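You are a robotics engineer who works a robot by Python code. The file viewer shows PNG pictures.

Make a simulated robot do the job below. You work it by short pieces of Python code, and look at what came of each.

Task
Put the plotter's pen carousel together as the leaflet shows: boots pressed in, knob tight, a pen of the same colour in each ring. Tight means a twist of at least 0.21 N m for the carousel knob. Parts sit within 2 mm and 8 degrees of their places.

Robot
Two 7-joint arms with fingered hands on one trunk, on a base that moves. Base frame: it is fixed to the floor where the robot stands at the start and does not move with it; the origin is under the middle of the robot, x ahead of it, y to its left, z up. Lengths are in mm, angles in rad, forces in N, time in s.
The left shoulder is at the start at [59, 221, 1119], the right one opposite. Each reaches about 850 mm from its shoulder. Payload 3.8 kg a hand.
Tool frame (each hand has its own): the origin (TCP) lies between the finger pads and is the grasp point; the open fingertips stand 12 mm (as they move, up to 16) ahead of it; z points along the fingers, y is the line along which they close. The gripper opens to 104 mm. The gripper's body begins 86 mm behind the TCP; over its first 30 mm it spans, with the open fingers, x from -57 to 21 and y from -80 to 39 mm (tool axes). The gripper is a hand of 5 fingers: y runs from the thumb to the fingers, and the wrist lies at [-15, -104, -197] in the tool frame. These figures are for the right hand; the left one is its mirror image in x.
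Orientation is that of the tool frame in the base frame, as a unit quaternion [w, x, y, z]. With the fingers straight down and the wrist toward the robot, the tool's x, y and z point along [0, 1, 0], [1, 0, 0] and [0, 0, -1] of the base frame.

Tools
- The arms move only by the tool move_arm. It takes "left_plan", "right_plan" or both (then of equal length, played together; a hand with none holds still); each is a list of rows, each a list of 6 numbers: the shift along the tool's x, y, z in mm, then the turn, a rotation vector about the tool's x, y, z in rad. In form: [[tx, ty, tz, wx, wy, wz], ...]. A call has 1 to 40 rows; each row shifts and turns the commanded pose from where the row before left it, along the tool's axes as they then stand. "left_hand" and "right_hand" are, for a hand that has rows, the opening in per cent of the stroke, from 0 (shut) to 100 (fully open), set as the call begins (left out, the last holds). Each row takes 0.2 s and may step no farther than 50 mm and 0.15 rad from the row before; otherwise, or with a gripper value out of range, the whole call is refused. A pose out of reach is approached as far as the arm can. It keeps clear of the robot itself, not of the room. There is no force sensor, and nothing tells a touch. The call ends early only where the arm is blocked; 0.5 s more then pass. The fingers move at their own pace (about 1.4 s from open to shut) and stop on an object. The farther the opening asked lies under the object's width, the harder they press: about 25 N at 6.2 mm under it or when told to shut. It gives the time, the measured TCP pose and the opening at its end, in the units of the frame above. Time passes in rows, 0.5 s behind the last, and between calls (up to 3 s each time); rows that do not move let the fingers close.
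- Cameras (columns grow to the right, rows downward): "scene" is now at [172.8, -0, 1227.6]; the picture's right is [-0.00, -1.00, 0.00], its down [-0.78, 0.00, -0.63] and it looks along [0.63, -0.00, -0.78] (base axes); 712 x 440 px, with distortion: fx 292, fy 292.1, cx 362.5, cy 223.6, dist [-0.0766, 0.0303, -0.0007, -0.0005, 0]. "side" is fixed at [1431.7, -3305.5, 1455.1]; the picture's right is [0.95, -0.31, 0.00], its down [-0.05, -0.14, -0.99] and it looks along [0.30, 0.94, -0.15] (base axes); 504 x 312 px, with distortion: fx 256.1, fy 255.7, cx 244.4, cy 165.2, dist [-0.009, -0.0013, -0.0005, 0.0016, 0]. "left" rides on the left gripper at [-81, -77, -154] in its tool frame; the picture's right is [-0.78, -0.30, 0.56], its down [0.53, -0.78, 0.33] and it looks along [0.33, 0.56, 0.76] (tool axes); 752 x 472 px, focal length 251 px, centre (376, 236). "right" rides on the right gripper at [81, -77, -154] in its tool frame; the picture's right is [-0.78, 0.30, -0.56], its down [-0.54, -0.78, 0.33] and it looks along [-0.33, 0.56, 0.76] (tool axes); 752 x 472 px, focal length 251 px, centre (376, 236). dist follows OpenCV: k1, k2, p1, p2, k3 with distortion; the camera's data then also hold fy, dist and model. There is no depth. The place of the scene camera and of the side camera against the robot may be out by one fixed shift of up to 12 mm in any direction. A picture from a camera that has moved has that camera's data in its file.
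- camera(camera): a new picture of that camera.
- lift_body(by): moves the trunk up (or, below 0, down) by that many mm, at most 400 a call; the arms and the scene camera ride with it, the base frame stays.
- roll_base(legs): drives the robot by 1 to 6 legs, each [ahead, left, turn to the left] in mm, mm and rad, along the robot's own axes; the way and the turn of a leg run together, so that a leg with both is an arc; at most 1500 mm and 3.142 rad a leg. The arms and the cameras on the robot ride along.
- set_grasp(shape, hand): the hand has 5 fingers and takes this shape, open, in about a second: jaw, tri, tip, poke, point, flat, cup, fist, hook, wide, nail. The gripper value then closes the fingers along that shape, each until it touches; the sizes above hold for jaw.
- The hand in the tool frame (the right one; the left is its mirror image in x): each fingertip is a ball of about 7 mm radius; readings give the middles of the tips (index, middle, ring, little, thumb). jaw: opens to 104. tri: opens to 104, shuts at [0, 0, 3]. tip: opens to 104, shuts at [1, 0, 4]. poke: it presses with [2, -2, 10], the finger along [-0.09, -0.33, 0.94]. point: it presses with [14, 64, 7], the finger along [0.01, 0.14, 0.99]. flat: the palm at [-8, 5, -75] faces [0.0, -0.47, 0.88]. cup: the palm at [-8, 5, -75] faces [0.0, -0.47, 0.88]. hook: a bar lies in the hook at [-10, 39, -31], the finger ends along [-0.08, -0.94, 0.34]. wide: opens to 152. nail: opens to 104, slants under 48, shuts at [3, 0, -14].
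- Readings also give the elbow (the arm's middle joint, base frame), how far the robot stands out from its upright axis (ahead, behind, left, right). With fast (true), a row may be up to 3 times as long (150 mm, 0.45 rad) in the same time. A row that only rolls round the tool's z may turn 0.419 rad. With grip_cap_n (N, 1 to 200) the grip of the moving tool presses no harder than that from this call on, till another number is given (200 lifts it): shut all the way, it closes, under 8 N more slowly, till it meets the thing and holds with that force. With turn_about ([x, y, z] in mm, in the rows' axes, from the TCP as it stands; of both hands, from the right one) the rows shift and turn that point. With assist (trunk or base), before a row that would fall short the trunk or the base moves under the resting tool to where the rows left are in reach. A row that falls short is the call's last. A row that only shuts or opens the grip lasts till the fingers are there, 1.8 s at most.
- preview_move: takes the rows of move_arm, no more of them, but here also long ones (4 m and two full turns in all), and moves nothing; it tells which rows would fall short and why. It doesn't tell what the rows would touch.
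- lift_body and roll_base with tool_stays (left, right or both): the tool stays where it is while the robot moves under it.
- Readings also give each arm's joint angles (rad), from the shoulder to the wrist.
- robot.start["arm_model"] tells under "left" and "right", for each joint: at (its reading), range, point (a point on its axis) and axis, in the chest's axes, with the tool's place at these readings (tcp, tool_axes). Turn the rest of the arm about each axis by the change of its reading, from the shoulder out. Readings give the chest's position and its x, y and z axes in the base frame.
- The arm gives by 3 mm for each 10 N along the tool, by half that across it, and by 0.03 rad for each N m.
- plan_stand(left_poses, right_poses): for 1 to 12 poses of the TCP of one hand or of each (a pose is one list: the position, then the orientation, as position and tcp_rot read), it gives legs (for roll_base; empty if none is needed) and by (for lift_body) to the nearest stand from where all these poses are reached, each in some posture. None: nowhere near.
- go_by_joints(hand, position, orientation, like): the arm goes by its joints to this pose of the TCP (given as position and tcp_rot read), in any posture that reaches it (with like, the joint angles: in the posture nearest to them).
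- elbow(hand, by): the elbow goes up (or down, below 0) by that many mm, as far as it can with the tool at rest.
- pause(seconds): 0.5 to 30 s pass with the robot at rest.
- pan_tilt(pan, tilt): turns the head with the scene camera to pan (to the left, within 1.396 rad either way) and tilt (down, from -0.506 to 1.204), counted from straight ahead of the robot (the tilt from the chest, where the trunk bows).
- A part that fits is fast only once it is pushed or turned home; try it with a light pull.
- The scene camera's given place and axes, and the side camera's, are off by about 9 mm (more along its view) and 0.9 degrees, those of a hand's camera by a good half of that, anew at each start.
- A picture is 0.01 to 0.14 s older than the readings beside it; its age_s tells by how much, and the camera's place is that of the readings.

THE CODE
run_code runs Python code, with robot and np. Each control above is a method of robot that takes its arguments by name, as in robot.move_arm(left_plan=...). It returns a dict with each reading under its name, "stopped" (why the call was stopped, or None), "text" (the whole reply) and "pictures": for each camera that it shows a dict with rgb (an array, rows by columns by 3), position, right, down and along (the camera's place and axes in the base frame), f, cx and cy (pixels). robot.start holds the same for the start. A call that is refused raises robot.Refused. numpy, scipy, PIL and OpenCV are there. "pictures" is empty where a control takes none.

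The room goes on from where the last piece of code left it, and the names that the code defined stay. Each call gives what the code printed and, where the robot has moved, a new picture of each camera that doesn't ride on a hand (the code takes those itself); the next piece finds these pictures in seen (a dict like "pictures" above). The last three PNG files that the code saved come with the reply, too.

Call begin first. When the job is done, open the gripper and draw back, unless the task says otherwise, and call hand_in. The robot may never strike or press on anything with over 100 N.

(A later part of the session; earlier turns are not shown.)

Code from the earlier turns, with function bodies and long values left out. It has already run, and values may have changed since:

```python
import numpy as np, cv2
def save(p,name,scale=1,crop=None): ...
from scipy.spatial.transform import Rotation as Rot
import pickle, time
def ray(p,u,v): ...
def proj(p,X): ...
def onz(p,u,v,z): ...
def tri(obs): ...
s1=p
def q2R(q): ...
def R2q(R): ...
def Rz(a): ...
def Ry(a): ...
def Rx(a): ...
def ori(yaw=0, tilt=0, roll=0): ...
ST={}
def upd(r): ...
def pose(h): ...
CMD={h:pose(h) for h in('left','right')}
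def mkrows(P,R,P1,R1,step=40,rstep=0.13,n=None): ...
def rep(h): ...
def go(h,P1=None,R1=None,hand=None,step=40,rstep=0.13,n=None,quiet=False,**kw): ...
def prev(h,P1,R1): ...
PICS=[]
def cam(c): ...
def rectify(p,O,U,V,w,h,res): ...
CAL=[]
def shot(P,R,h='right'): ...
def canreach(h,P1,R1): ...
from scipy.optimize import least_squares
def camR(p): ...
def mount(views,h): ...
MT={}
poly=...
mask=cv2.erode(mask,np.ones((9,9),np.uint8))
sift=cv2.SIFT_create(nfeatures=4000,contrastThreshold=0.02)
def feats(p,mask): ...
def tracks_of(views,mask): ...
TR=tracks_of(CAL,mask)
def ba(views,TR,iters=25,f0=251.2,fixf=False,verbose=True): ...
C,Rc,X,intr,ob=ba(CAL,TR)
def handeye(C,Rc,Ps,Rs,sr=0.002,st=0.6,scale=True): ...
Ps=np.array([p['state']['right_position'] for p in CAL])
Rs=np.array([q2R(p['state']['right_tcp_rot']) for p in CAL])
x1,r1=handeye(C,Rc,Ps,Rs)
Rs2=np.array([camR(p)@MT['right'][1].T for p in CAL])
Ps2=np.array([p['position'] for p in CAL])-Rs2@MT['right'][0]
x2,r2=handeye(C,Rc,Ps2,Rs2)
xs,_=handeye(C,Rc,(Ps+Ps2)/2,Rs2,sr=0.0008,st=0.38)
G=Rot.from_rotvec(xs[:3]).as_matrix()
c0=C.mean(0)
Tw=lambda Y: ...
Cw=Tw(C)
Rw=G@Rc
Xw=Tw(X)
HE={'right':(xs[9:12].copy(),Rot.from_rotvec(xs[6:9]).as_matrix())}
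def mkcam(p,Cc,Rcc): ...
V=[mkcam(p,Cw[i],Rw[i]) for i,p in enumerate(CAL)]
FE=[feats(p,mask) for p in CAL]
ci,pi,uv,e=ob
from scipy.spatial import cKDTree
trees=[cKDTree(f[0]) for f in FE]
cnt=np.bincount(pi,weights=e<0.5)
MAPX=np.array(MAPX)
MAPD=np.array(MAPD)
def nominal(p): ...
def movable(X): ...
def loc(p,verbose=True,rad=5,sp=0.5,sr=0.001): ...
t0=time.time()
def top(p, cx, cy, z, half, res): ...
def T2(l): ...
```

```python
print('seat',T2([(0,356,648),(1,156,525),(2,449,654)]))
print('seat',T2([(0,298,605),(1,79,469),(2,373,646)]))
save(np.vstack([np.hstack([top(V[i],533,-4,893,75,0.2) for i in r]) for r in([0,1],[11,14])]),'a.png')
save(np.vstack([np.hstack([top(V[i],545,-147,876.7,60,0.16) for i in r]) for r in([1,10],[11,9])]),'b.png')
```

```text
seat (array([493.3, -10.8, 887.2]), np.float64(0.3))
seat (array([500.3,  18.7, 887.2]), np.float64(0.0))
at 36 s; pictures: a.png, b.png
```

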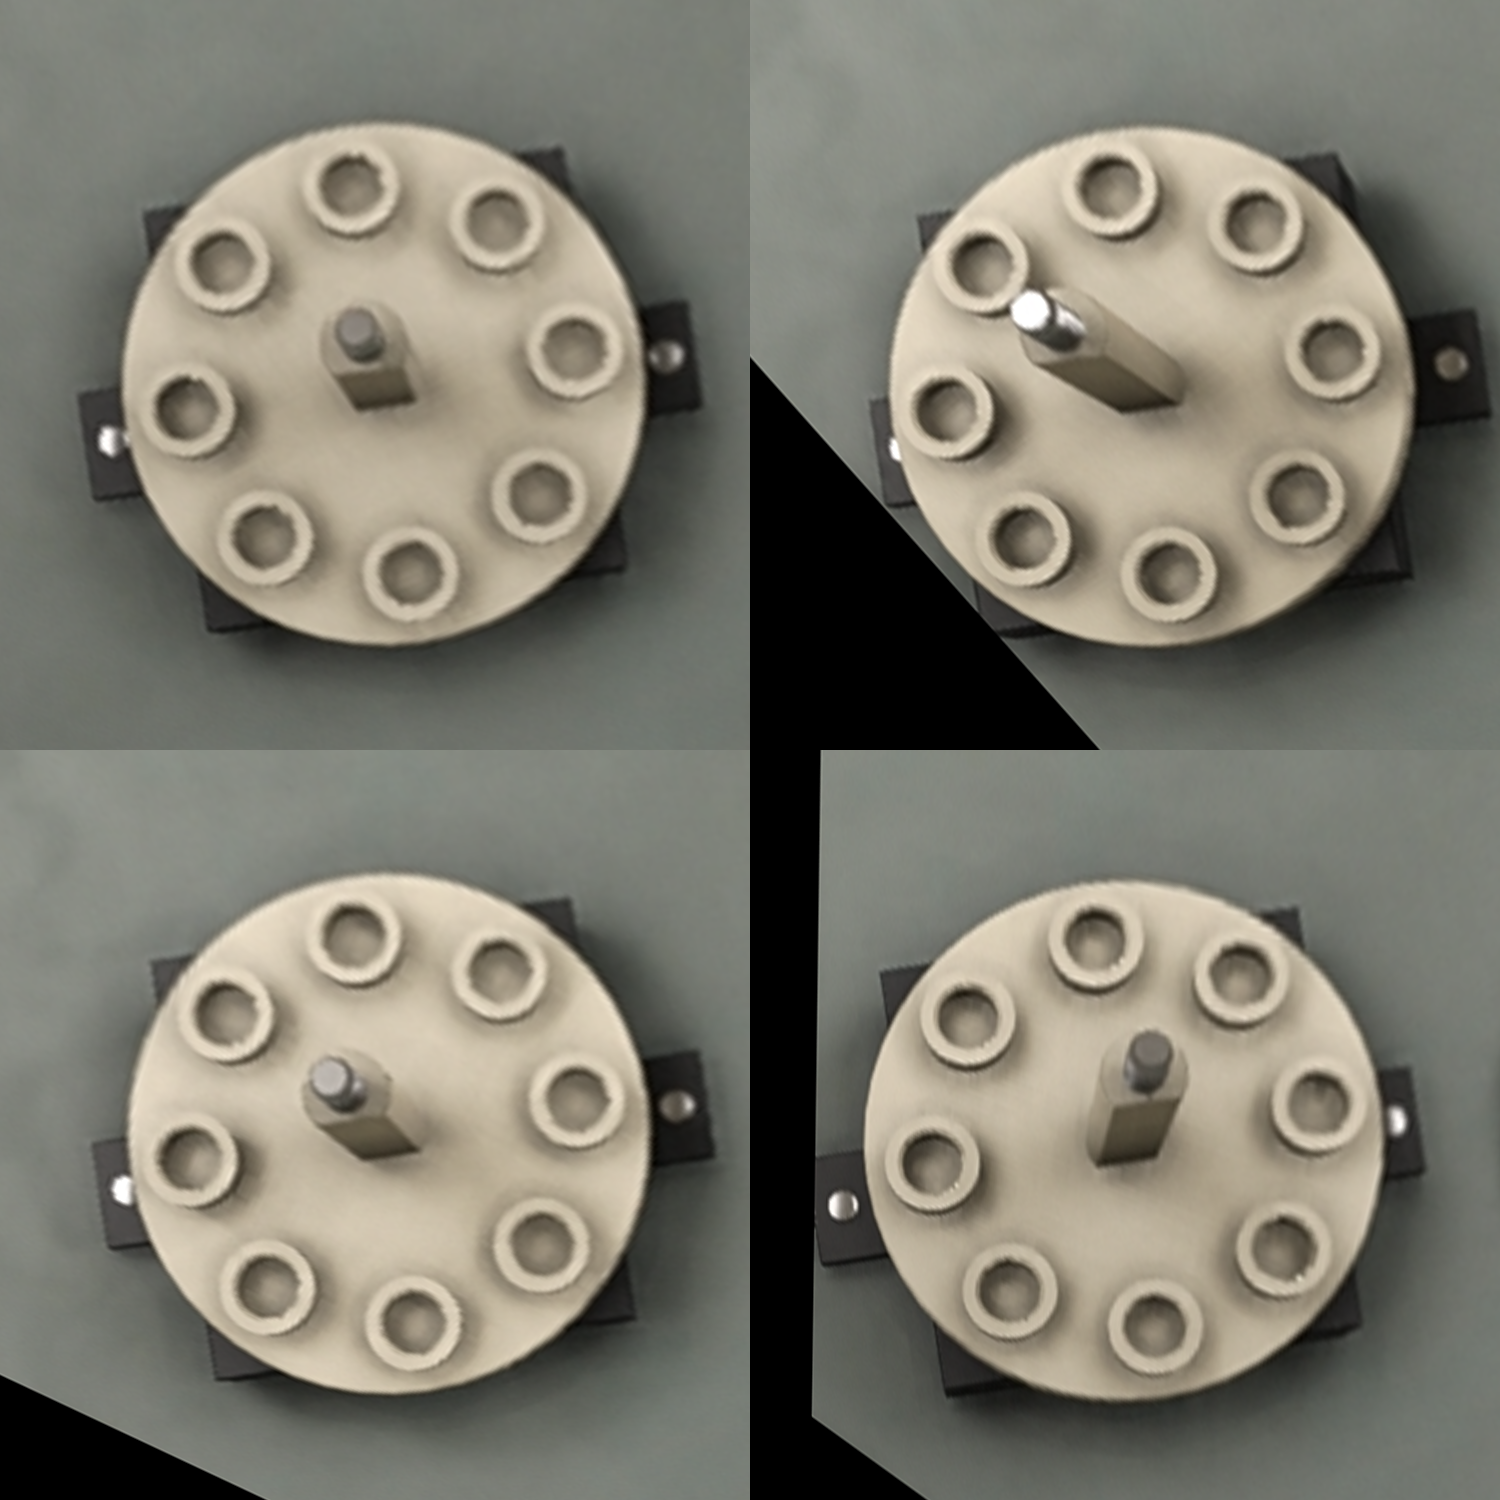

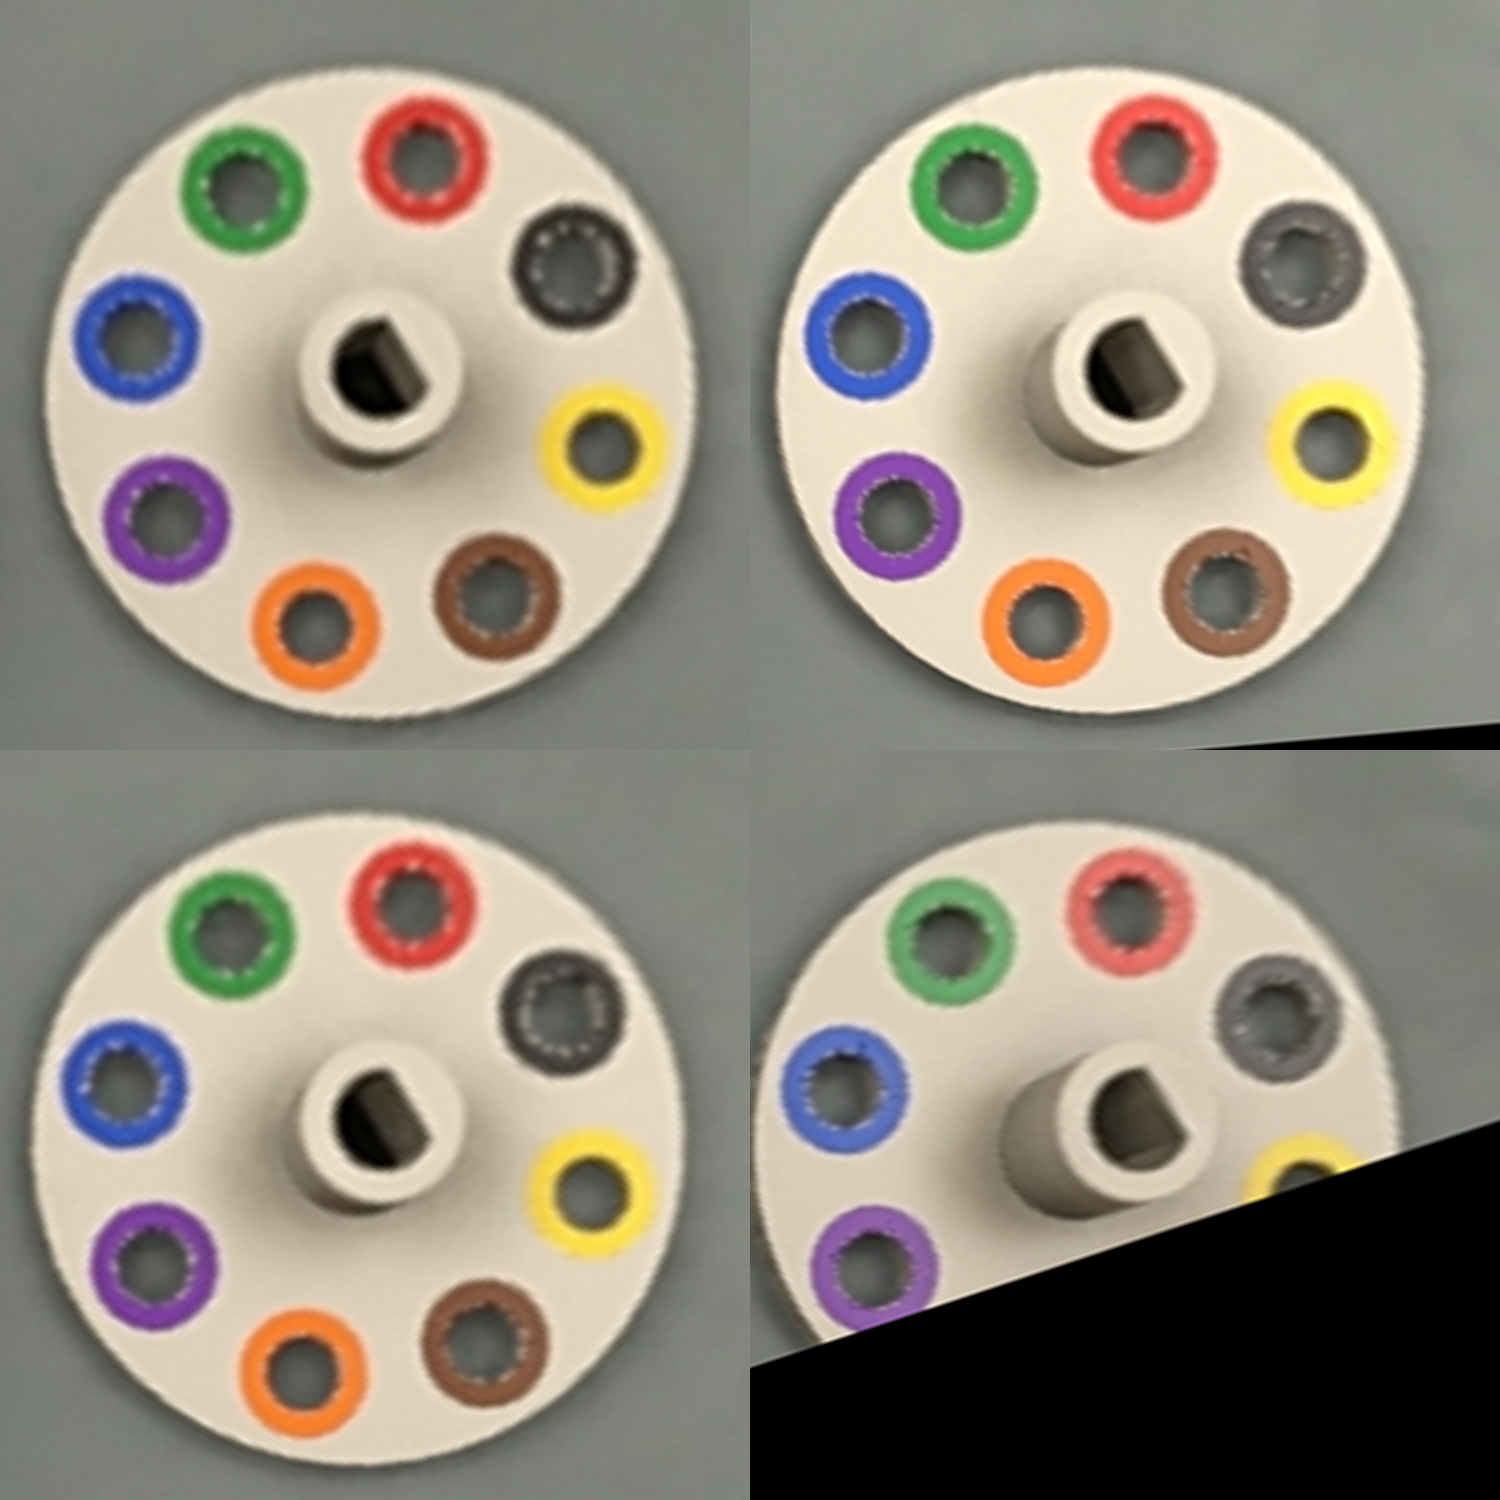

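```python
from scipy.ndimage import map_coordinates
def planepts(p,uv,z):
    d=np.c_[(uv-[p['cx'],p['cy']])/p['f'],np.ones(len(uv))]@camR(p).T
    return p['position']+d*((z-p['position'][2])/d[:,2])[:,None]
def chan(p,mode):
    key='_ch'+str(mode)
    if key not in p:
        im=p['rgb'].astype(np.float32)
        p[key]={'g':im.mean(2),'r':im[...,0],'gr':im[...,1],'b':im[...,2],'rg':im[...,0]-im[...,1]}[mode] if mode!='c' else im
    return p[key]
def edges(p,c,r,win,pol=0,mode='g',n=48,thr=4,ang=None,usemask=True):
    th=np.linspace(0,2*np.pi,n,endpoint=False) if ang is None else np.radians(np.linspace(ang[0],ang[1],n))
    s=np.linspace(-win-0.6,win+0.6,41)
    P=np.array(c)+np.stack([np.cos(th),np.sin(th),0*th],1)[:,None]*(r+s)[None,:,None]
    if ((P.reshape(-1,3)-p['position'])@p['along']).min()<20: return np.zeros((0,2))
    uv=proj(p,P.reshape(-1,3)).reshape(n,41,2)
    H,W=p['rgb'].shape[:2]
    ins=((uv[...,0]>2)&(uv[...,0]<W-3)&(uv[...,1]>2)&(uv[...,1]<H-3)).all(1)
    im=chan(p,mode)
    if im.ndim==2: v=map_coordinates(im,[uv[...,1],uv[...,0]],order=3,mode='nearest');g=np.gradient(v,axis=1);g=np.abs(g) if pol==0 else g*pol
    else: g=np.linalg.norm(np.stack([np.gradient(map_coordinates(im[...,k],[uv[...,1],uv[...,0]],order=3,mode='nearest'),axis=1) for k in range(3)]),axis=0)
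    g/=np.linalg.norm(uv[:,1]-uv[:,0],axis=1)[:,None]
    out=[];mk=mask if p['cam']=='right' else mask[:,::-1]
    for i in np.where(ins)[0]:
        k=g[i].argmax()
        if k in(0,1,39,40) or g[i,k]<thr: continue
        dd=0.5*(g[i,k-1]-g[i,k+1])/(g[i,k-1]-2*g[i,k]+g[i,k+1])
        u=uv[i,k]+dd*(uv[i,k+1]-uv[i,k-1])/2
        if usemask and not mk[int(u[1]),int(u[0])]: continue
        out.append(u)
    return np.array(out).reshape(-1,2)
def fitc(views,c,r,wins=(1.5,0.8,0.5),fixz=False,fixr=False,name=None,minn=14,**kw):
    x=np.r_[c,r].astype(float)
    for win in wins:
        E=[(p,edges(p,x[:3],x[3],win,**kw)) for p in views];E=[(p,e) for p,e in E if len(e)>=minn]
        if not E: print('no edges');return x
        x0=x.copy()
        def res(y):
            o=[np.linalg.norm(planepts(p,e,y[2])[:,:2]-y[:2],axis=1)-y[3] for p,e in E]
            return np.concatenate(o+[[(y[2]-x0[2])*(300 if fixz else 0.01),(y[3]-x0[3])*(300 if fixr else 0)]])
        s=least_squares(res,x,loss='cauchy',f_scale=0.25,x_scale=1.0) if not(fixz or fixr) else None
        if s is None:
            free=[0,1]+([] if fixz else [2])+([] if fixr else [3])
            def res2(y):
                z=x0.copy();z[free]=y;return res(z)
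            s=least_squares(res2,x[free],loss='cauchy',f_scale=0.25);x=x0.copy();x[free]=s.x
        else: x=s.x
    if name: print(name,x.round(2).tolist(),'views',len(E),'n',len(s.fun),'med',np.median(np.abs(s.fun)).round(2))
    return x
VV=[V[i] for i in (0,1,2,3,4,11,12,14,6,9)]
SE=[]
for k in range(8):
    a=np.radians(8.4+45*k)
    SE.append(fitc(VV,[532.5+40*np.cos(a),-4.6+40*np.sin(a),887.3],9.6,pol=-1,name='seat%d'%k))
SE=np.array(SE);print(SE.mean(0))
fitc(VV,SE[4,:3],6.3,pol=1,name='seat in')
fitc(VV,[532.5,-4.6,883],53,pol=-1,name='base')
fitc(VV,[533,-4.4,933.4],3,mode='c',name='stud')
BO=[]
b0=np.array([673,76.2,877.5]);db=(np.array([702.2,-115.9,877.3])-b0)/5
for k in range(8):
    BO.append(fitc(V,b0+db*(k-2),3.3,pol=1,mode='r',name='boot%d'%k))
BO=np.array(BO)
```

```text
seat0 [572.65, 1.46, 887.49, 9.53] views 9 n 378 med 0.12
seat1 [556.79, 27.64, 887.5, 9.57] views 10 n 439 med 0.1
seat2 [527.09, 34.89, 887.48, 9.58] views 10 n 458 med 0.09
seat3 [500.98, 19.05, 887.6, 9.61] views 10 n 458 med 0.07
seat4 [493.66, -10.67, 887.7, 9.6] views 10 n 480 med 0.07
seat5 [509.56, -36.82, 887.66, 9.59] views 10 n 477 med 0.08
seat6 [539.26, -44.08, 887.43, 9.56] views 10 n 471 med 0.1
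seat7 [565.41, -28.22, 887.36, 9.51] views 10 n 415 med 0.11
[533.2  -4.6 887.5   9.6]
seat in [493.85, -10.67, 886.39, 6.39] views 10 n 480 med 0.14
base [533.24, -4.61, 882.18, 53.99] views 10 n 446 med 0.1
stud [533.55, -4.22, 934.06, 3.2] views 9 n 400 med 0.21
boot0 [660.6, 153.15, 878.51, 3.27] views 14 n 635 med 0.17
boot1 [666.54, 114.62, 878.55, 3.22] views 15 n 711 med 0.16
boot2 [672.5, 76.14, 878.4, 3.2] views 16 n 756 med 0.2
boot3 [678.39, 37.51, 878.54, 3.18] views 17 n 802 med 0.16
boot4 [684.4, -1.0, 878.45, 3.16] views 16 n 758 med 0.18
boot5 [690.43, -39.56, 878.28, 3.13] views 14 n 666 med 0.16
boot6 [696.4, -78.04, 878.32, 3.13] views 13 n 612 med 0.17
boot7 [702.22, -116.23, 878.42, 3.08] views 11 n 479 med 0.18
at 36 s; pictures: none, as the robot has not moved
```

```python
def look(p,X,half=25,size=500):
    # virtual upright camera looking at X
    X=np.array(X,float);d=X-p['position'];d/=np.linalg.norm(d)
    rt=np.cross(d,[0,0,1]);rt/=np.linalg.norm(rt);dn=np.cross(d,rt)
    res=2*half/size
    return rectify(p,X-half*rt-half*dn,rt,dn,2*half-res/2,2*half-res/2,res)
def grid(ims,n):
    while len(ims)%n: ims=ims+[ims[0]*0]
    return np.vstack([np.hstack(ims[i:i+n]) for i in range(0,len(ims),n)])
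La=[nominal(p) for p in PICS[:3]]
save(grid([look(V[10],BO[4,:3],18),look(V[14],BO[3,:3],18),look(La[1],BO[5,:3],18),look(V[10],[730.7,6.8,902],18),look(V[14],[730.7,6.8,902],18),look(La[1],[735,-30,902],18),look(V[14],[533,-4,910],35),look(V[13],[533,-4,910],35),look(V[5],[533,-4,900],70)],3),'a.png')
print(T2([(4,(103*2)*2,(279-236)*4),(7,(1211-1128)*4,(315-236)*4),(16,116*4,(1024-944)*4)]))
print(T2([(4,57*4,(346-236)*4),(7,(1205-1128)*4,(424-236)*4),(16,100*4,(1110-944)*4)]))
```

```text
(array([655.6, 259.1, 870.1]), np.float64(1.9))
(array([464.9, 130.4, 877.5]), np.float64(0.9))
at 36 s; pictures: a.png
```

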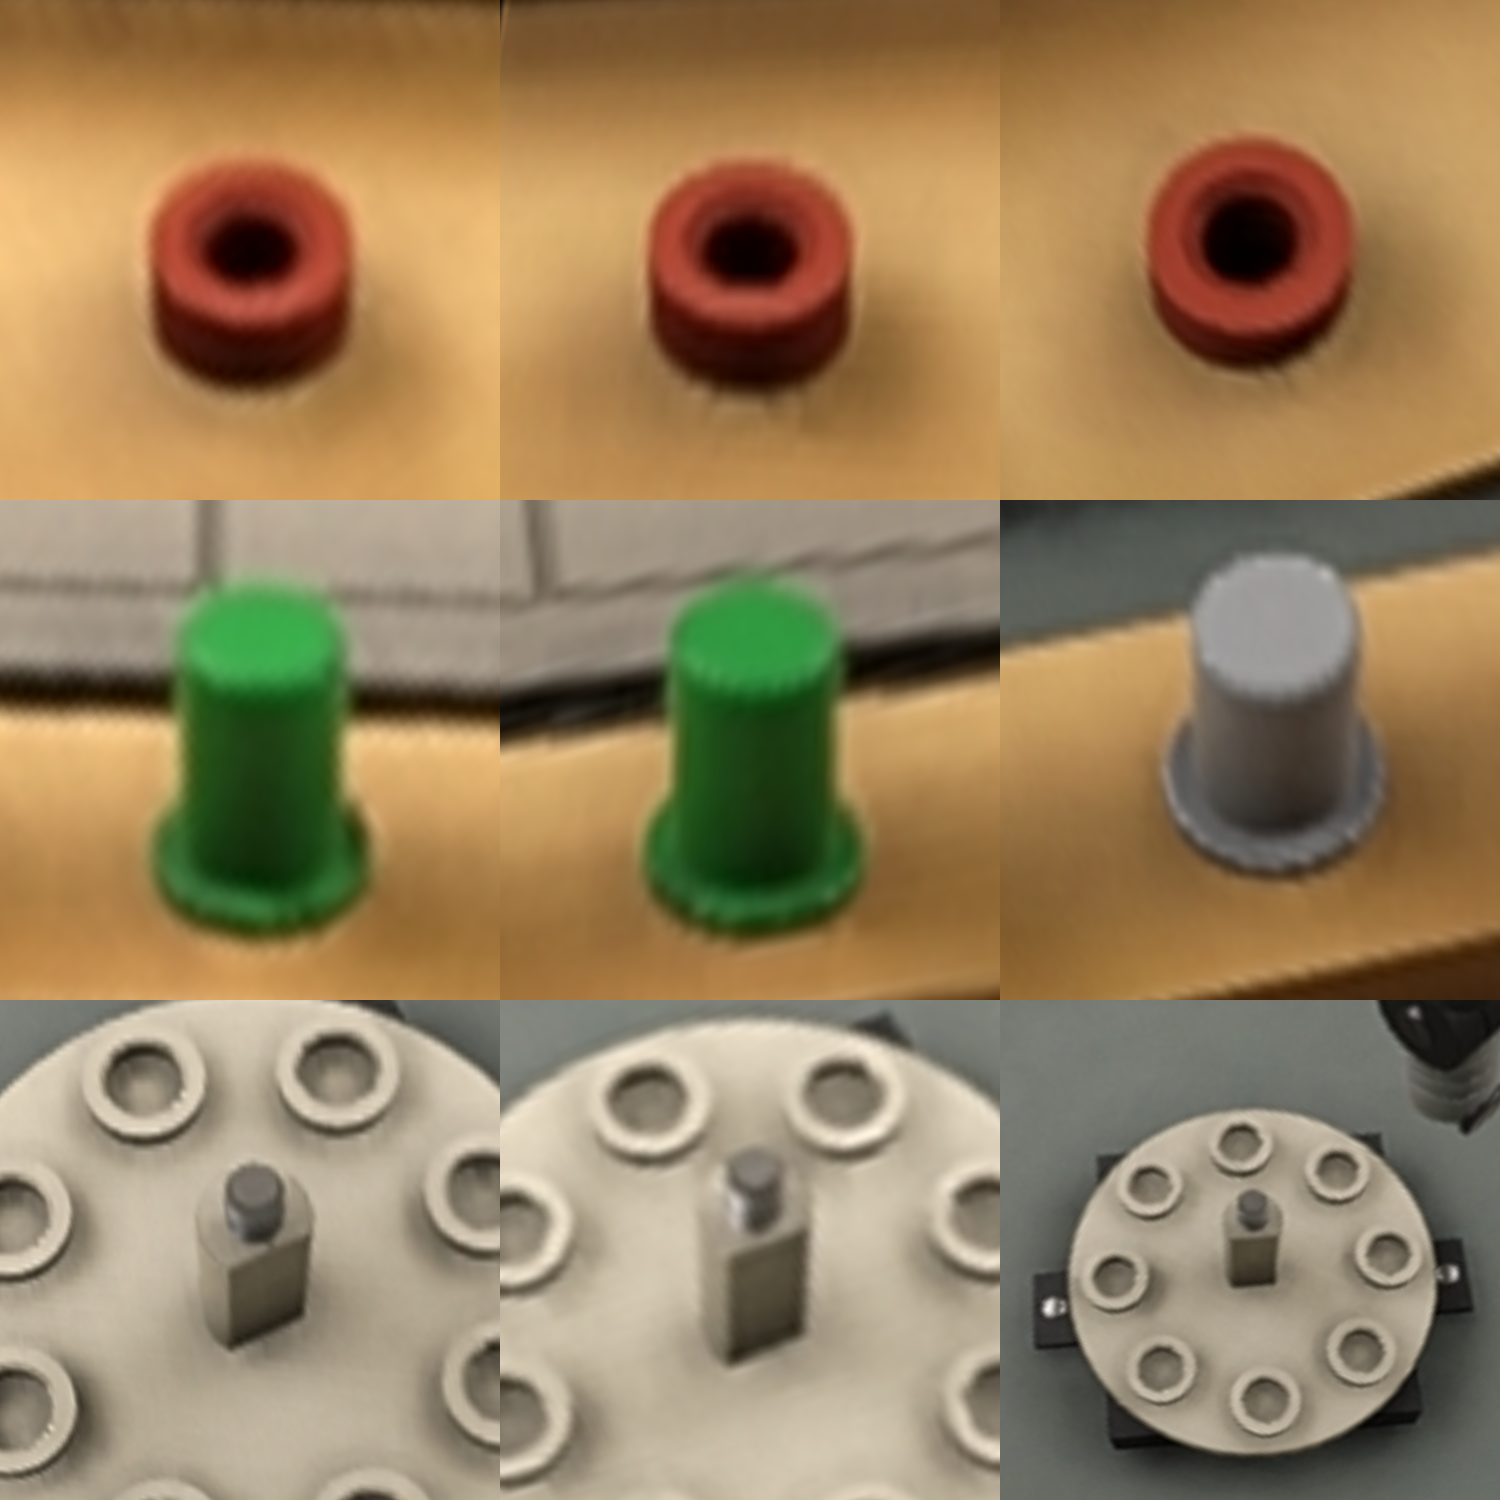

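```python
def grip(h,pct,n=1,**kw):
    r=upd(robot.move_arm(**{h+'_plan':[[0,0,0,0,0,0]]*n,h+'_hand':float(pct)},**kw));return r
go('right',[500,20,1020],ori(0,0))
ims=[]
for sh in('tip','nail'):
    r=upd(robot.set_grasp(shape=sh,hand='right'))
    for pct in(60,45,30,20,12,0):
        grip('right',pct)
        print(sh,pct,ST['right_opening'],ST['right_fingertips'])
        if pct in(45,20,0):
            p=cam('right');ims.append(cv2.resize(p['rgb'][170:370,300:500],None,fx=2.5,fy=2.5,interpolation=cv2.INTER_CUBIC))
    grip('right',100)
save(grid(ims,3),'a.png')
```

```text
right t 37.2 P [ 500.9   18.5 1020.4] err [ 0.9 -1.5  0.4] rot err [0.08, -0.08, -0.08] open 103.4 stop None
tip 60 55.1 [[0.1, 33.1, 4.6], [-10.1, -3.8, -47.6], [-25.6, -7.3, -56.0], [-35.6, -7.9, -62.7], [-0.6, -35.7, 3.3]]
tip 45 45.8 [[-0.2, 30.2, 4.4], [-9.5, -3.6, -46.9], [-25.0, -7.1, -55.2], [-37.1, -9.3, -62.4], [0.0, -31.6, 3.2]]
tip 30 29.7 [[-0.5, 22.0, 3.9], [-9.5, -3.6, -46.9], [-25.0, -5.8, -56.0], [-35.6, -7.9, -62.5], [0.6, -21.5, 3.7]]
tip 20 17.8 [[-0.3, 15.7, 4.0], [-9.5, -3.6, -46.9], [-25.0, -5.8, -56.0], [-35.6, -7.9, -62.5], [-0.3, -17.1, 2.7]]
tip 12 9.5 [[1.2, 11.5, 3.6], [-9.5, -3.6, -46.9], [-25.0, -5.8, -56.0], [-37.5, -8.1, -62.4], [-0.1, -11.4, 2.7]]
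tip 0 0.2 [[0.7, 5.0, 3.6], [-8.7, -3.9, -48.9], [-25.5, -7.0, -56.8], [-35.7, -8.0, -63.6], [-1.1, -3.9, 3.2]]
nail 60 62.0 [[-0.5, 38.1, -3.4], [-8.5, -4.3, -47.2], [-25.1, -7.5, -56.0], [-37.6, -7.5, -62.6], [-0.5, -38.1, -4.6]]
nail 45 45.5 [[0.8, 29.7, -13.9], [-8.5, -4.3, -47.2], [-24.7, -6.4, -55.3], [-36.6, -7.8, -61.0], [1.2, -29.1, -15.1]]
nail 30 30.9 [[2.2, 21.4, -14.2], [-8.8, -4.3, -48.6], [-24.7, -6.6, -55.3], [-36.2, -8.2, -62.0], [1.1, -23.2, -16.1]]
nail 20 19.9 [[3.0, 16.7, -14.9], [-9.1, -3.8, -47.1], [-24.7, -6.6, -55.3], [-37.0, -8.5, -62.2], [1.5, -17.6, -14.6]]
nail 12 11.8 [[3.3, 13.1, -13.6], [-9.1, -3.8, -47.1], [-24.7, -6.6, -55.3], [-36.9, -7.9, -61.6], [1.8, -13.5, -14.9]]
nail 0 0.0 [[4.2, 4.4, -13.9], [-8.1, -4.4, -47.8], [-24.2, -6.9, -57.1], [-37.5, -8.3, -63.0], [3.1, -7.0, -14.1]]
at 60 s; pictures: scene, side, a.png
```

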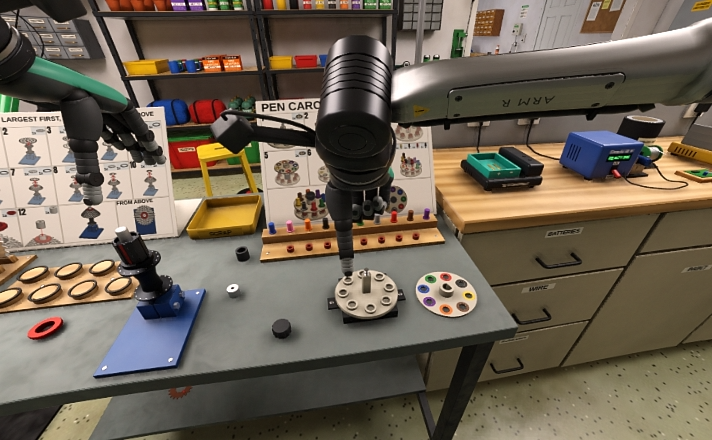

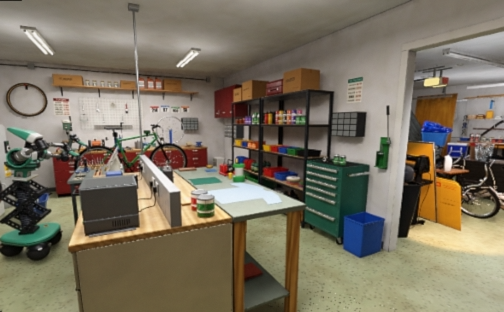

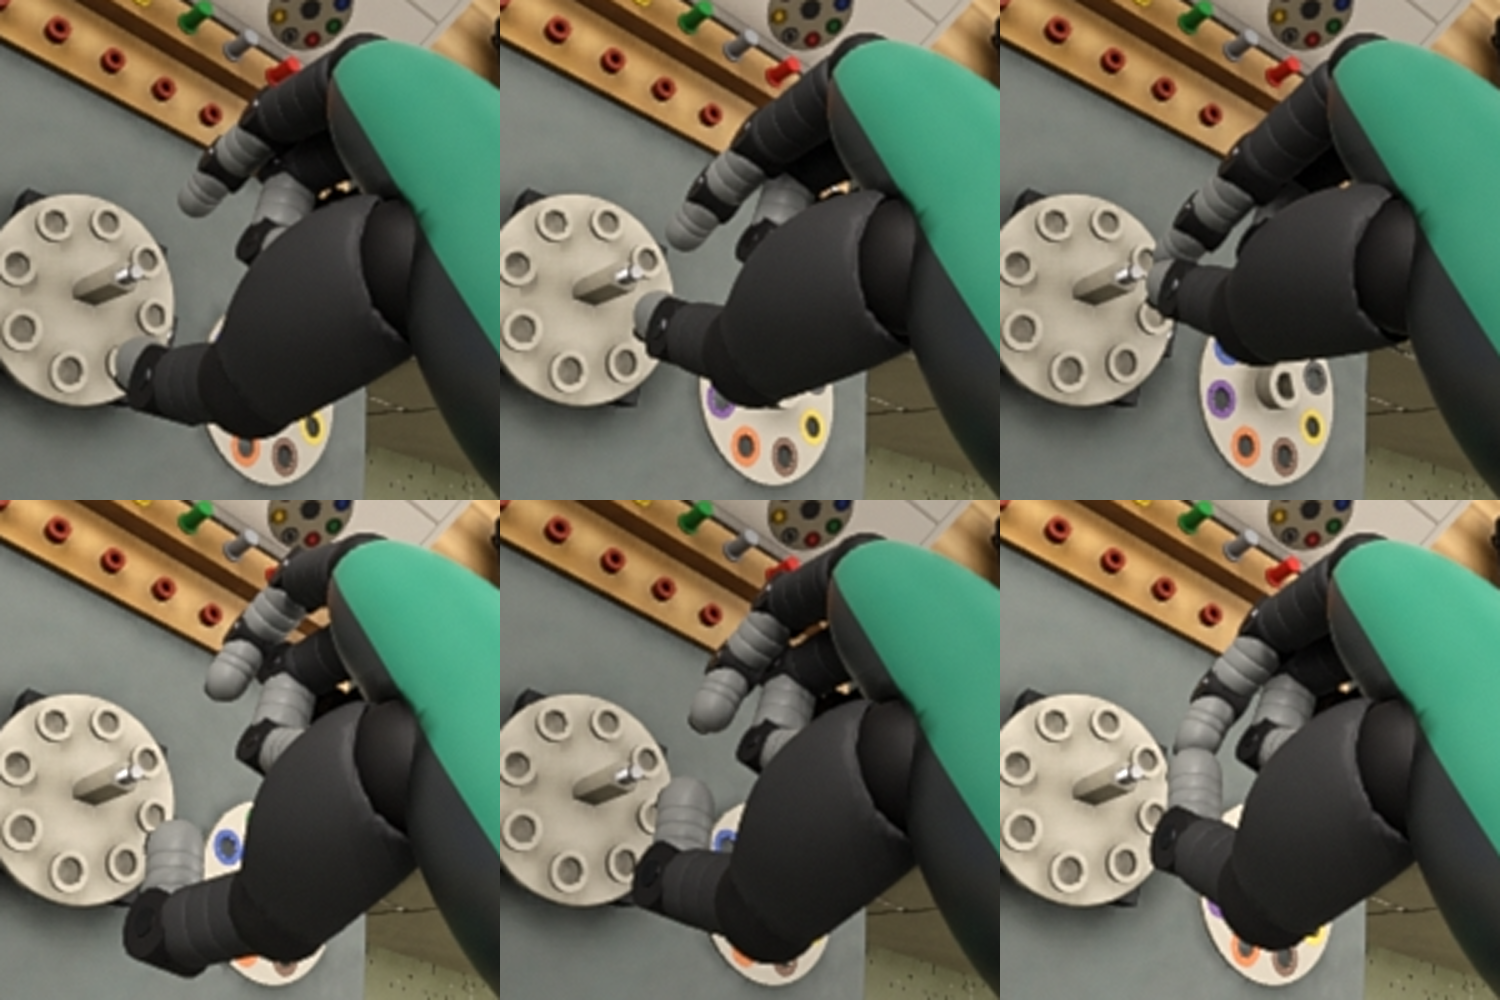

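```python
go('right',[480,-220,1040],ori(0,0))
CMD['left']=pose('left')
n0=len(CAL)
for P,o in [([520,270,1130],(-20,10,0)),([540,200,1130],(-45,20,0)),([560,130,1100],(-30,30,0)),([560,100,1080],(0,30,0))]:
    if canreach('left',P,ori(*o)):
        shot(P,ori(*o),'left');print(ST['left_joint angles'],ST['left_elbow'])
CL=CAL[n0:];del CAL[n0:]
save(grid([p['rgb'] for p in CL],2),'a.png')
```

```text
right t 62.1 P [ 479.  -221.2 1040. ] err [-1.  -1.2  0. ] rot err [0.24, -0.24, -0.08] open 103.4 stop None
left t 63.5 P [ 523.2  268.9 1129.4] err [ 3.2 -1.1 -0.6] rot err [0.25, -0.1, 0.15] open 103.5 stop None
[1.189, 0.894, -0.232, 1.937, 1.183, -1.717, 0.244] [232.5, 445.4, 1044.5]
left t 65.3 P [ 542.3  199.3 1129.6] err [ 2.3 -0.7 -0.4] rot err [0.01, -0.18, 0.03] open 103.5 stop None
[1.129, 0.745, -0.194, 1.854, 1.365, -1.534, -0.11] [255.9, 416.5, 1015.1]
left t 66.8 P [ 563.2  126.9 1098.9] err [ 3.2 -3.1 -1.1] rot err [0.03, -0.06, 0.05] open 103.5 stop None
[0.977, 0.668, -0.314, 2.103, 0.906, -1.3, 0.265] [246.7, 393.4, 979.3]
left t 68.7 P [ 562.3   98.7 1078.3] err [ 2.3 -1.3 -1.7] rot err [0.19, 0.08, 0.22] open 103.5 stop None
[1.094, 0.482, -0.646, 2.18, 0.209, -1.684, 0.784] [285.4, 342.3, 975.3]
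at 69 s; pictures: scene, side, a.png
```

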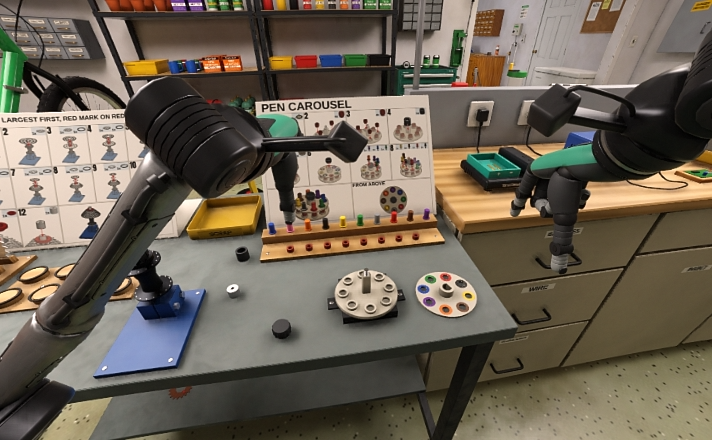

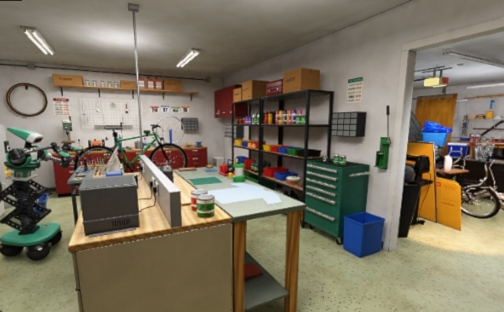

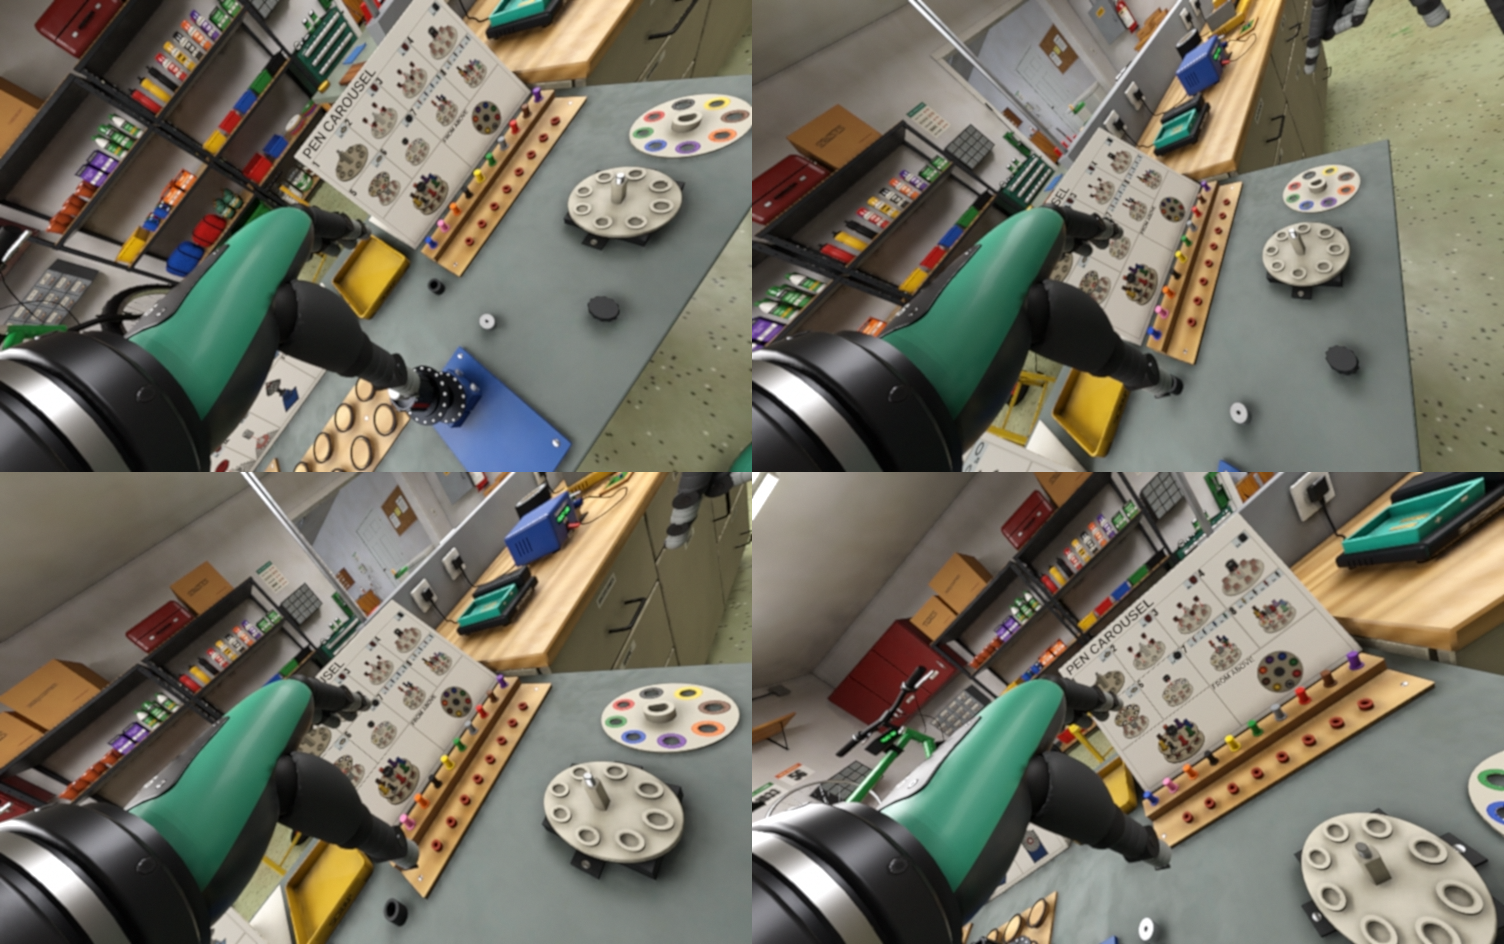

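```python
MT['left']=mount(CL,'left');HE['left']=MT['left']
for it,(rad,sp,sr) in enumerate([(14,10,0.02),(4,5,0.01)]):
    VL=[loc(p,rad=rad,sp=sp,sr=sr) for p in CL]
    ts=[];Rm=[]
    for p,q in zip(CL,VL):
        n_=nominal(p);ts.append(n_['Rt'].T@(q['position']-n_['Pt']));Rm.append(n_['Rt'].T@camR(q))
    print(np.array(ts));HE['left']=(np.mean(ts,0),Rot.from_matrix(Rm).mean().as_matrix())
    print(np.degrees((Rot.from_matrix(MT['left'][1]).inv()*Rot.from_matrix(Rm)).as_rotvec()).round(2).tolist())
VL=[loc(p) for p in CL]
AV=V+VL
fitc(VL,SE[2,:3],9.6,pol=-1,name='seat2 by left',fixz=True)
print('stack top',tri([(VL[0],400,399),(V[5],(447-376)*2,(240-236)*2)]))
ims=[look(p,[655.6,259,870],25) for p in(V[4],V[7],V[8])]+[look(p,[465,130,872],28) for p in(V[4],V[6],V[8])]
save(grid(ims,3),'a.png')
```

```text
[-81.21, -77.65, -153.8] [0.61, 1.1, 1.01] [0.105, 0.144, 0.087]
loc n 367 med 0.34 Pt [527.0, 262.39, 1135.7] vs read [3.69, -6.44, 6.67]
loc n 245 med 0.26 Pt [542.54, 191.79, 1136.67] vs read [-0.37, -7.06, 7.39]
loc n 235 med 0.37 Pt [563.9, 121.9, 1107.36] vs read [1.28, -5.59, 8.61]
loc n 384 med 0.38 Pt [566.3, 94.04, 1086.63] vs read [4.24, -4.37, 7.69]
[[ -85.6  -70.9 -159.6]
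 [ -85.7  -70.7 -159.6]
 [ -84.9  -69.8 -159.6]
 [ -84.8  -70.  -158.9]]
[[0.04, 0.12, -0.04], [0.09, 0.24, -0.03], [0.02, 0.21, 0.13], [0.03, 0.27, -0.06]]
loc n 359 med 0.33 Pt [522.75, 268.86, 1129.27] vs read [-0.55, 0.03, 0.24]
loc n 231 med 0.23 Pt [542.31, 198.62, 1129.27] vs read [-0.6, -0.22, -0.0]
loc n 217 med 0.32 Pt [563.09, 127.76, 1099.22] vs read [0.47, 0.27, 0.46]
loc n 374 med 0.37 Pt [562.65, 98.7, 1078.48] vs read [0.6, 0.29, -0.46]
[[ -85.6  -70.9 -159.6]
 [ -85.7  -70.7 -159.6]
 [ -84.9  -69.8 -159.6]
 [ -84.8  -70.  -158.9]]
[[0.04, 0.12, -0.04], [0.09, 0.25, -0.03], [0.02, 0.21, 0.13], [0.04, 0.27, -0.06]]
loc n 362 med 0.34 Pt [522.9, 268.9, 1129.24] vs read [-0.41, 0.07, 0.2]
loc n 231 med 0.24 Pt [542.39, 198.59, 1129.26] vs read [-0.51, -0.25, -0.01]
loc n 221 med 0.33 Pt [563.03, 127.76, 1099.16] vs read [0.41, 0.28, 0.4]
loc n 375 med 0.37 Pt [562.53, 98.61, 1078.53] vs read [0.48, 0.2, -0.41]
seat2 by left [527.24, 34.79, 887.48, 9.66] views 4 n 172 med 0.15
stack top (array([514.5, 366.2, 977.5]), [[1.7, 2.5], [3.6, 0.3]])
at 69 s; pictures: a.png
```

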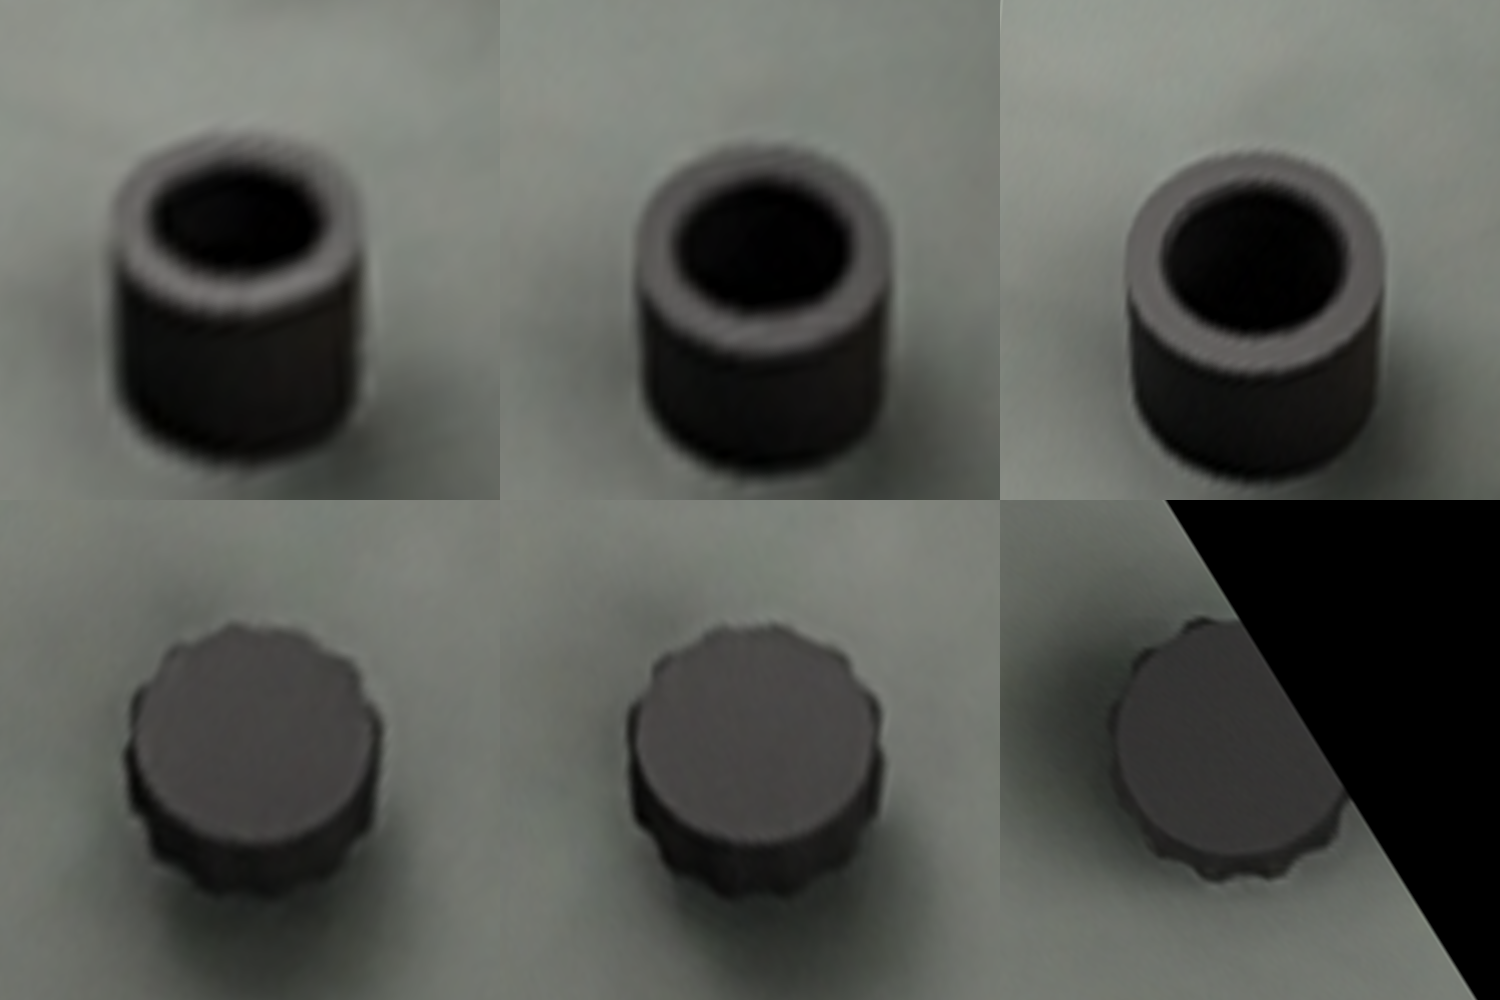

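```python
def locs(p,rad=14):
    xy,d=feats(p,np.full(p['rgb'].shape[:2],255,np.uint8))
    q=dict(p);q['cx']=p['cx']-0.5;q['cy']=p['cy']-0.5
    for rad in(rad,3):
        C0=q['position'];R0_=camR(q)
        c=(MAPX-C0)@R0_;ok=(c[:,2]>50)&(np.abs(c[:,:2]/c[:,2:]).max(1)<1.5)&~movable(MAPX);idx=np.where(ok)[0];u=proj(q,MAPX[idx])
        A=[];B=[]
        for k,l in enumerate(cKDTree(u).query_ball_point(xy,rad)):
            if l:
                dd=np.linalg.norm(MAPD[idx[l]]-d[k],axis=1);b=dd.argmin()
                if dd[b]<0.38: A.append(MAPX[idx[l[b]]]);B.append(xy[k])
        A=np.array(A);B=np.array(B)
        def mk(x):
            R=R0_@Rot.from_rotvec(x[3:]).as_matrix();o=dict(q);o.update(position=C0+x[:3],right=R[:,0],down=R[:,1],along=R[:,2]);return o
        x=np.zeros(6)
        for s in(4,1,0.4): x=least_squares(lambda x:(proj(mk(x),A)-B).ravel(),x,loss='cauchy',f_scale=s,x_scale=[1,1,1,.003,.003,.003]).x
        q=mk(x)
    print('scene n',len(A),np.median(np.linalg.norm(proj(q,A)-B,axis=1)).round(2),q['position']-p['position']);return q
S1=locs(s1)
print('stack',tri([(S1,243/2,460/2),(V[16],6*4,(946-944)*4)]))
for z in(980,1000,1020,1040,1060): print(onz(S1,243/2,460/2,z),onz(VL[0],398,400,z))
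SP=fitc([V[i] for i in(4,5,7,8,13,15,16)]+VL[:1],[654.3,259.2,875],9,wins=(2.5,1.5,0.8),pol=1,name='spacer in')
x,_=T2([(4,206*2,43*4)]*1+[(7,83*4,79*4),(16,116*4,80*4)])
KN=fitc([V[i] for i in(4,5,6,7,8,13,14,15,16)],[465,130,876],13.5,wins=(2,1.2,0.8),pol=1,name='knob')
PN=[];pc=['blue','pink','orange','black','yellow','green','grey','red','brown','purple']
u_=(BO[7,:3]-BO[0,:3]);u_[2]=0;u_/=np.linalg.norm(u_);print(u_,np.degrees(np.arctan2(u_[0],-u_[1])),np.linalg.norm(BO[7,:3]-BO[0,:3])/7)
for k in range(10):
    PN.append(fitc(V,np.array([730.7,6.8,912.7])+u_*39*(k-5),5.6,mode='c',name=pc[k]))
PN=np.array(PN)
DV=[V[i] for i in(1,2,3,10,11,14)]
DH=fitc(DV,[545.2,-148.3,877],13,pol=-1,name='hub',wins=(1.2,0.8,0.6))
DD=fitc(DV,[545.2,-148.3,865],54,pol=-1,name='disc')
RG={}
for k,nm in enumerate(['black','red','green','blue','purple','orange','brown','yellow']):
    a=np.radians(-58.2+45*k)
    RG[nm]=fitc(DV,DD[:3]+[40*np.cos(a),40*np.sin(a),0],10.5,pol=-1*-1,mode='b',name=nm)
print([round(np.degrees(np.arctan2(*(v[:2]-DD[:2])[::-1]))-45*k,1)%360 for k,v in enumerate(RG.values())])
print([round(np.degrees(np.arctan2(*(v[:2]-SE.mean(0)[:2])[::-1]))-45*k,1)%360 for k,v in enumerate(SE)])
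```

```text
scene n 612 0.24 [-10.6  -0.1  -3.1]
stack (array([ 524.1,  345.4, 1010.8]), [[11.5, 5.0], [-32.0, -37.1]])
[582.4 420.  980. ] [517.6 368.2 980. ]
[ 553.3  389.7 1000. ] [ 509.7  358.2 1000. ]
[ 524.3  359.3 1020. ] [ 501.9  348.3 1020. ]
[ 495.3  328.9 1040. ] [ 494.1  338.3 1040. ]
[ 466.2  298.6 1060. ] [ 486.3  328.3 1060. ]
spacer in [648.64, 252.47, 882.77, 8.32] views 8 n 363 med 0.26
knob [465.11, 128.5, 876.98, 14.38] views 8 n 304 med 0.31
[ 0.2 -1.   0. ] 8.782671039981711 38.94030513425515
blue [702.66, 198.86, 911.95, 5.72] views 12 n 527 med 0.31
pink [709.02, 160.72, 911.31, 5.94] views 13 n 616 med 0.21
orange [714.92, 122.21, 911.27, 5.94] views 15 n 668 med 0.25
black [721.09, 83.64, 910.78, 5.77] views 16 n 650 med 0.26
yellow [727.06, 45.08, 911.05, 6.18] views 16 n 732 med 0.2
green [732.96, 6.46, 910.68, 5.66] views 13 n 570 med 0.25
grey [738.26, -32.06, 911.45, 5.84] views 12 n 537 med 0.28
red [744.87, -70.61, 910.48, 5.53] views 11 n 460 med 0.24
brown [750.6, -109.03, 911.04, 5.8] views 9 n 359 med 0.26
purple [756.46, -147.48, 911.13, 5.82] views 10 n 373 med 0.29
hub [545.34, -147.78, 877.98, 12.81] views 6 n 286 med 0.12
disc [545.32, -147.75, 864.66, 54.13] views 6 n 285 med 0.09
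black [566.37, -181.67, 864.74, 10.61] views 6 n 290 med 0.1
red [584.12, -156.73, 864.94, 10.6] views 6 n 290 med 0.09
green [579.25, -126.64, 864.62, 10.69] views 6 n 290 med 0.1
blue [554.39, -108.77, 864.69, 10.65] views 6 n 290 med 0.08
purple [524.16, -113.74, 864.76, 10.7] views 6 n 290 med 0.08
orange [506.3, -138.62, 864.74, 10.72] views 6 n 290 med 0.08
brown [511.35, -168.89, 864.56, 10.72] views 6 n 290 med 0.09
yellow [536.08, -186.7, 864.45, 10.74] views 6 n 271 med 0.31
[np.float64(301.8), np.float64(302.0), np.float64(301.9), np.float64(301.9), np.float64(301.9), np.float64(301.8), np.float64(301.9), np.float64(301.7)]
[np.float64(8.7), np.float64(8.8), np.float64(8.8), np.float64(8.7), np.float64(8.699999999999989), np.float64(8.800000000000011), np.float64(8.800000000000011), np.float64(8.800000000000011)]
at 69 s; pictures: none, as the robot has not moved
```

```python
def camplan(h,Cc,R,targets):
    t,Rm=HE[h];P=np.array(Cc,float)-R@t
    q=dict(position=np.array(Cc,float),right=(R@Rm)[:,0],down=(R@Rm)[:,1],along=(R@Rm)[:,2],f=251.2,cx=375.5,cy=235.5)
    sx=1 if h=='right' else -1
    print('TCP',P,'wrist',P+R@[-15*sx,-104,-197],'tips',P+R@[0,65,10],P+R@[0,-65,10],'pix',proj(q,targets).round().tolist());return P
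for o in [(-45,60,0),(-45,45,0),(-40,50,0)]:
    P=camplan('left',[440,100,1150],ori(*o),[[520,-60,1130]])
Pl=camplan('left',[440,100,1160],ori(-45,60),[[520,-60,1130]])
prev('left',Pl,ori(-45,60));prev('right',[510,-70,1130],ori(10,0))
```

```text
TCP [ 622.8   37.8 1131.2] wrist [ 476.   205.8 1139.6] tips [ 651.9    8.7 1182.5] [ 605.9   54.6 1069.9] pix [[576.0, 181.0]]
TCP [ 615.1   45.4 1087. ] wrist [ 475.3  206.5 1152.8] tips [ 652.6    7.9 1125.9] [ 587.6   72.9 1034. ] pix [[528.0, 117.0]]
TCP [ 623.    57.7 1101.4] wrist [ 465.8  209.2 1148.4] tips [ 660.8   26.  1144.8] [ 596.8   79.7 1045.2] pix [[575.0, 119.0]]
TCP [ 622.8   37.8 1141.2] wrist [ 476.   205.8 1149.6] tips [ 651.9    8.7 1192.5] [ 605.9   54.6 1079.9] pix [[587.0, 196.0]]
every row is in reach
left fingertips at the last pose, as now bent (base frame): [[642.0, 10.0, 1189.0], [655.0, 21.0, 1189.0], [665.0, 35.0, 1192.0], [663.0, 58.0, 1199.0], [605.0, 56.0, 1088.0]]
every row is in reach
right fingertips at the last pose, as now bent (base frame): [[567.0, -62.0, 1129.0], [507.0, -81.0, 1177.0], [507.0, -98.0, 1185.0], [508.0, -110.0, 1192.0], [451.0, -82.0, 1128.0]]
at 69 s; pictures: scene, side
```

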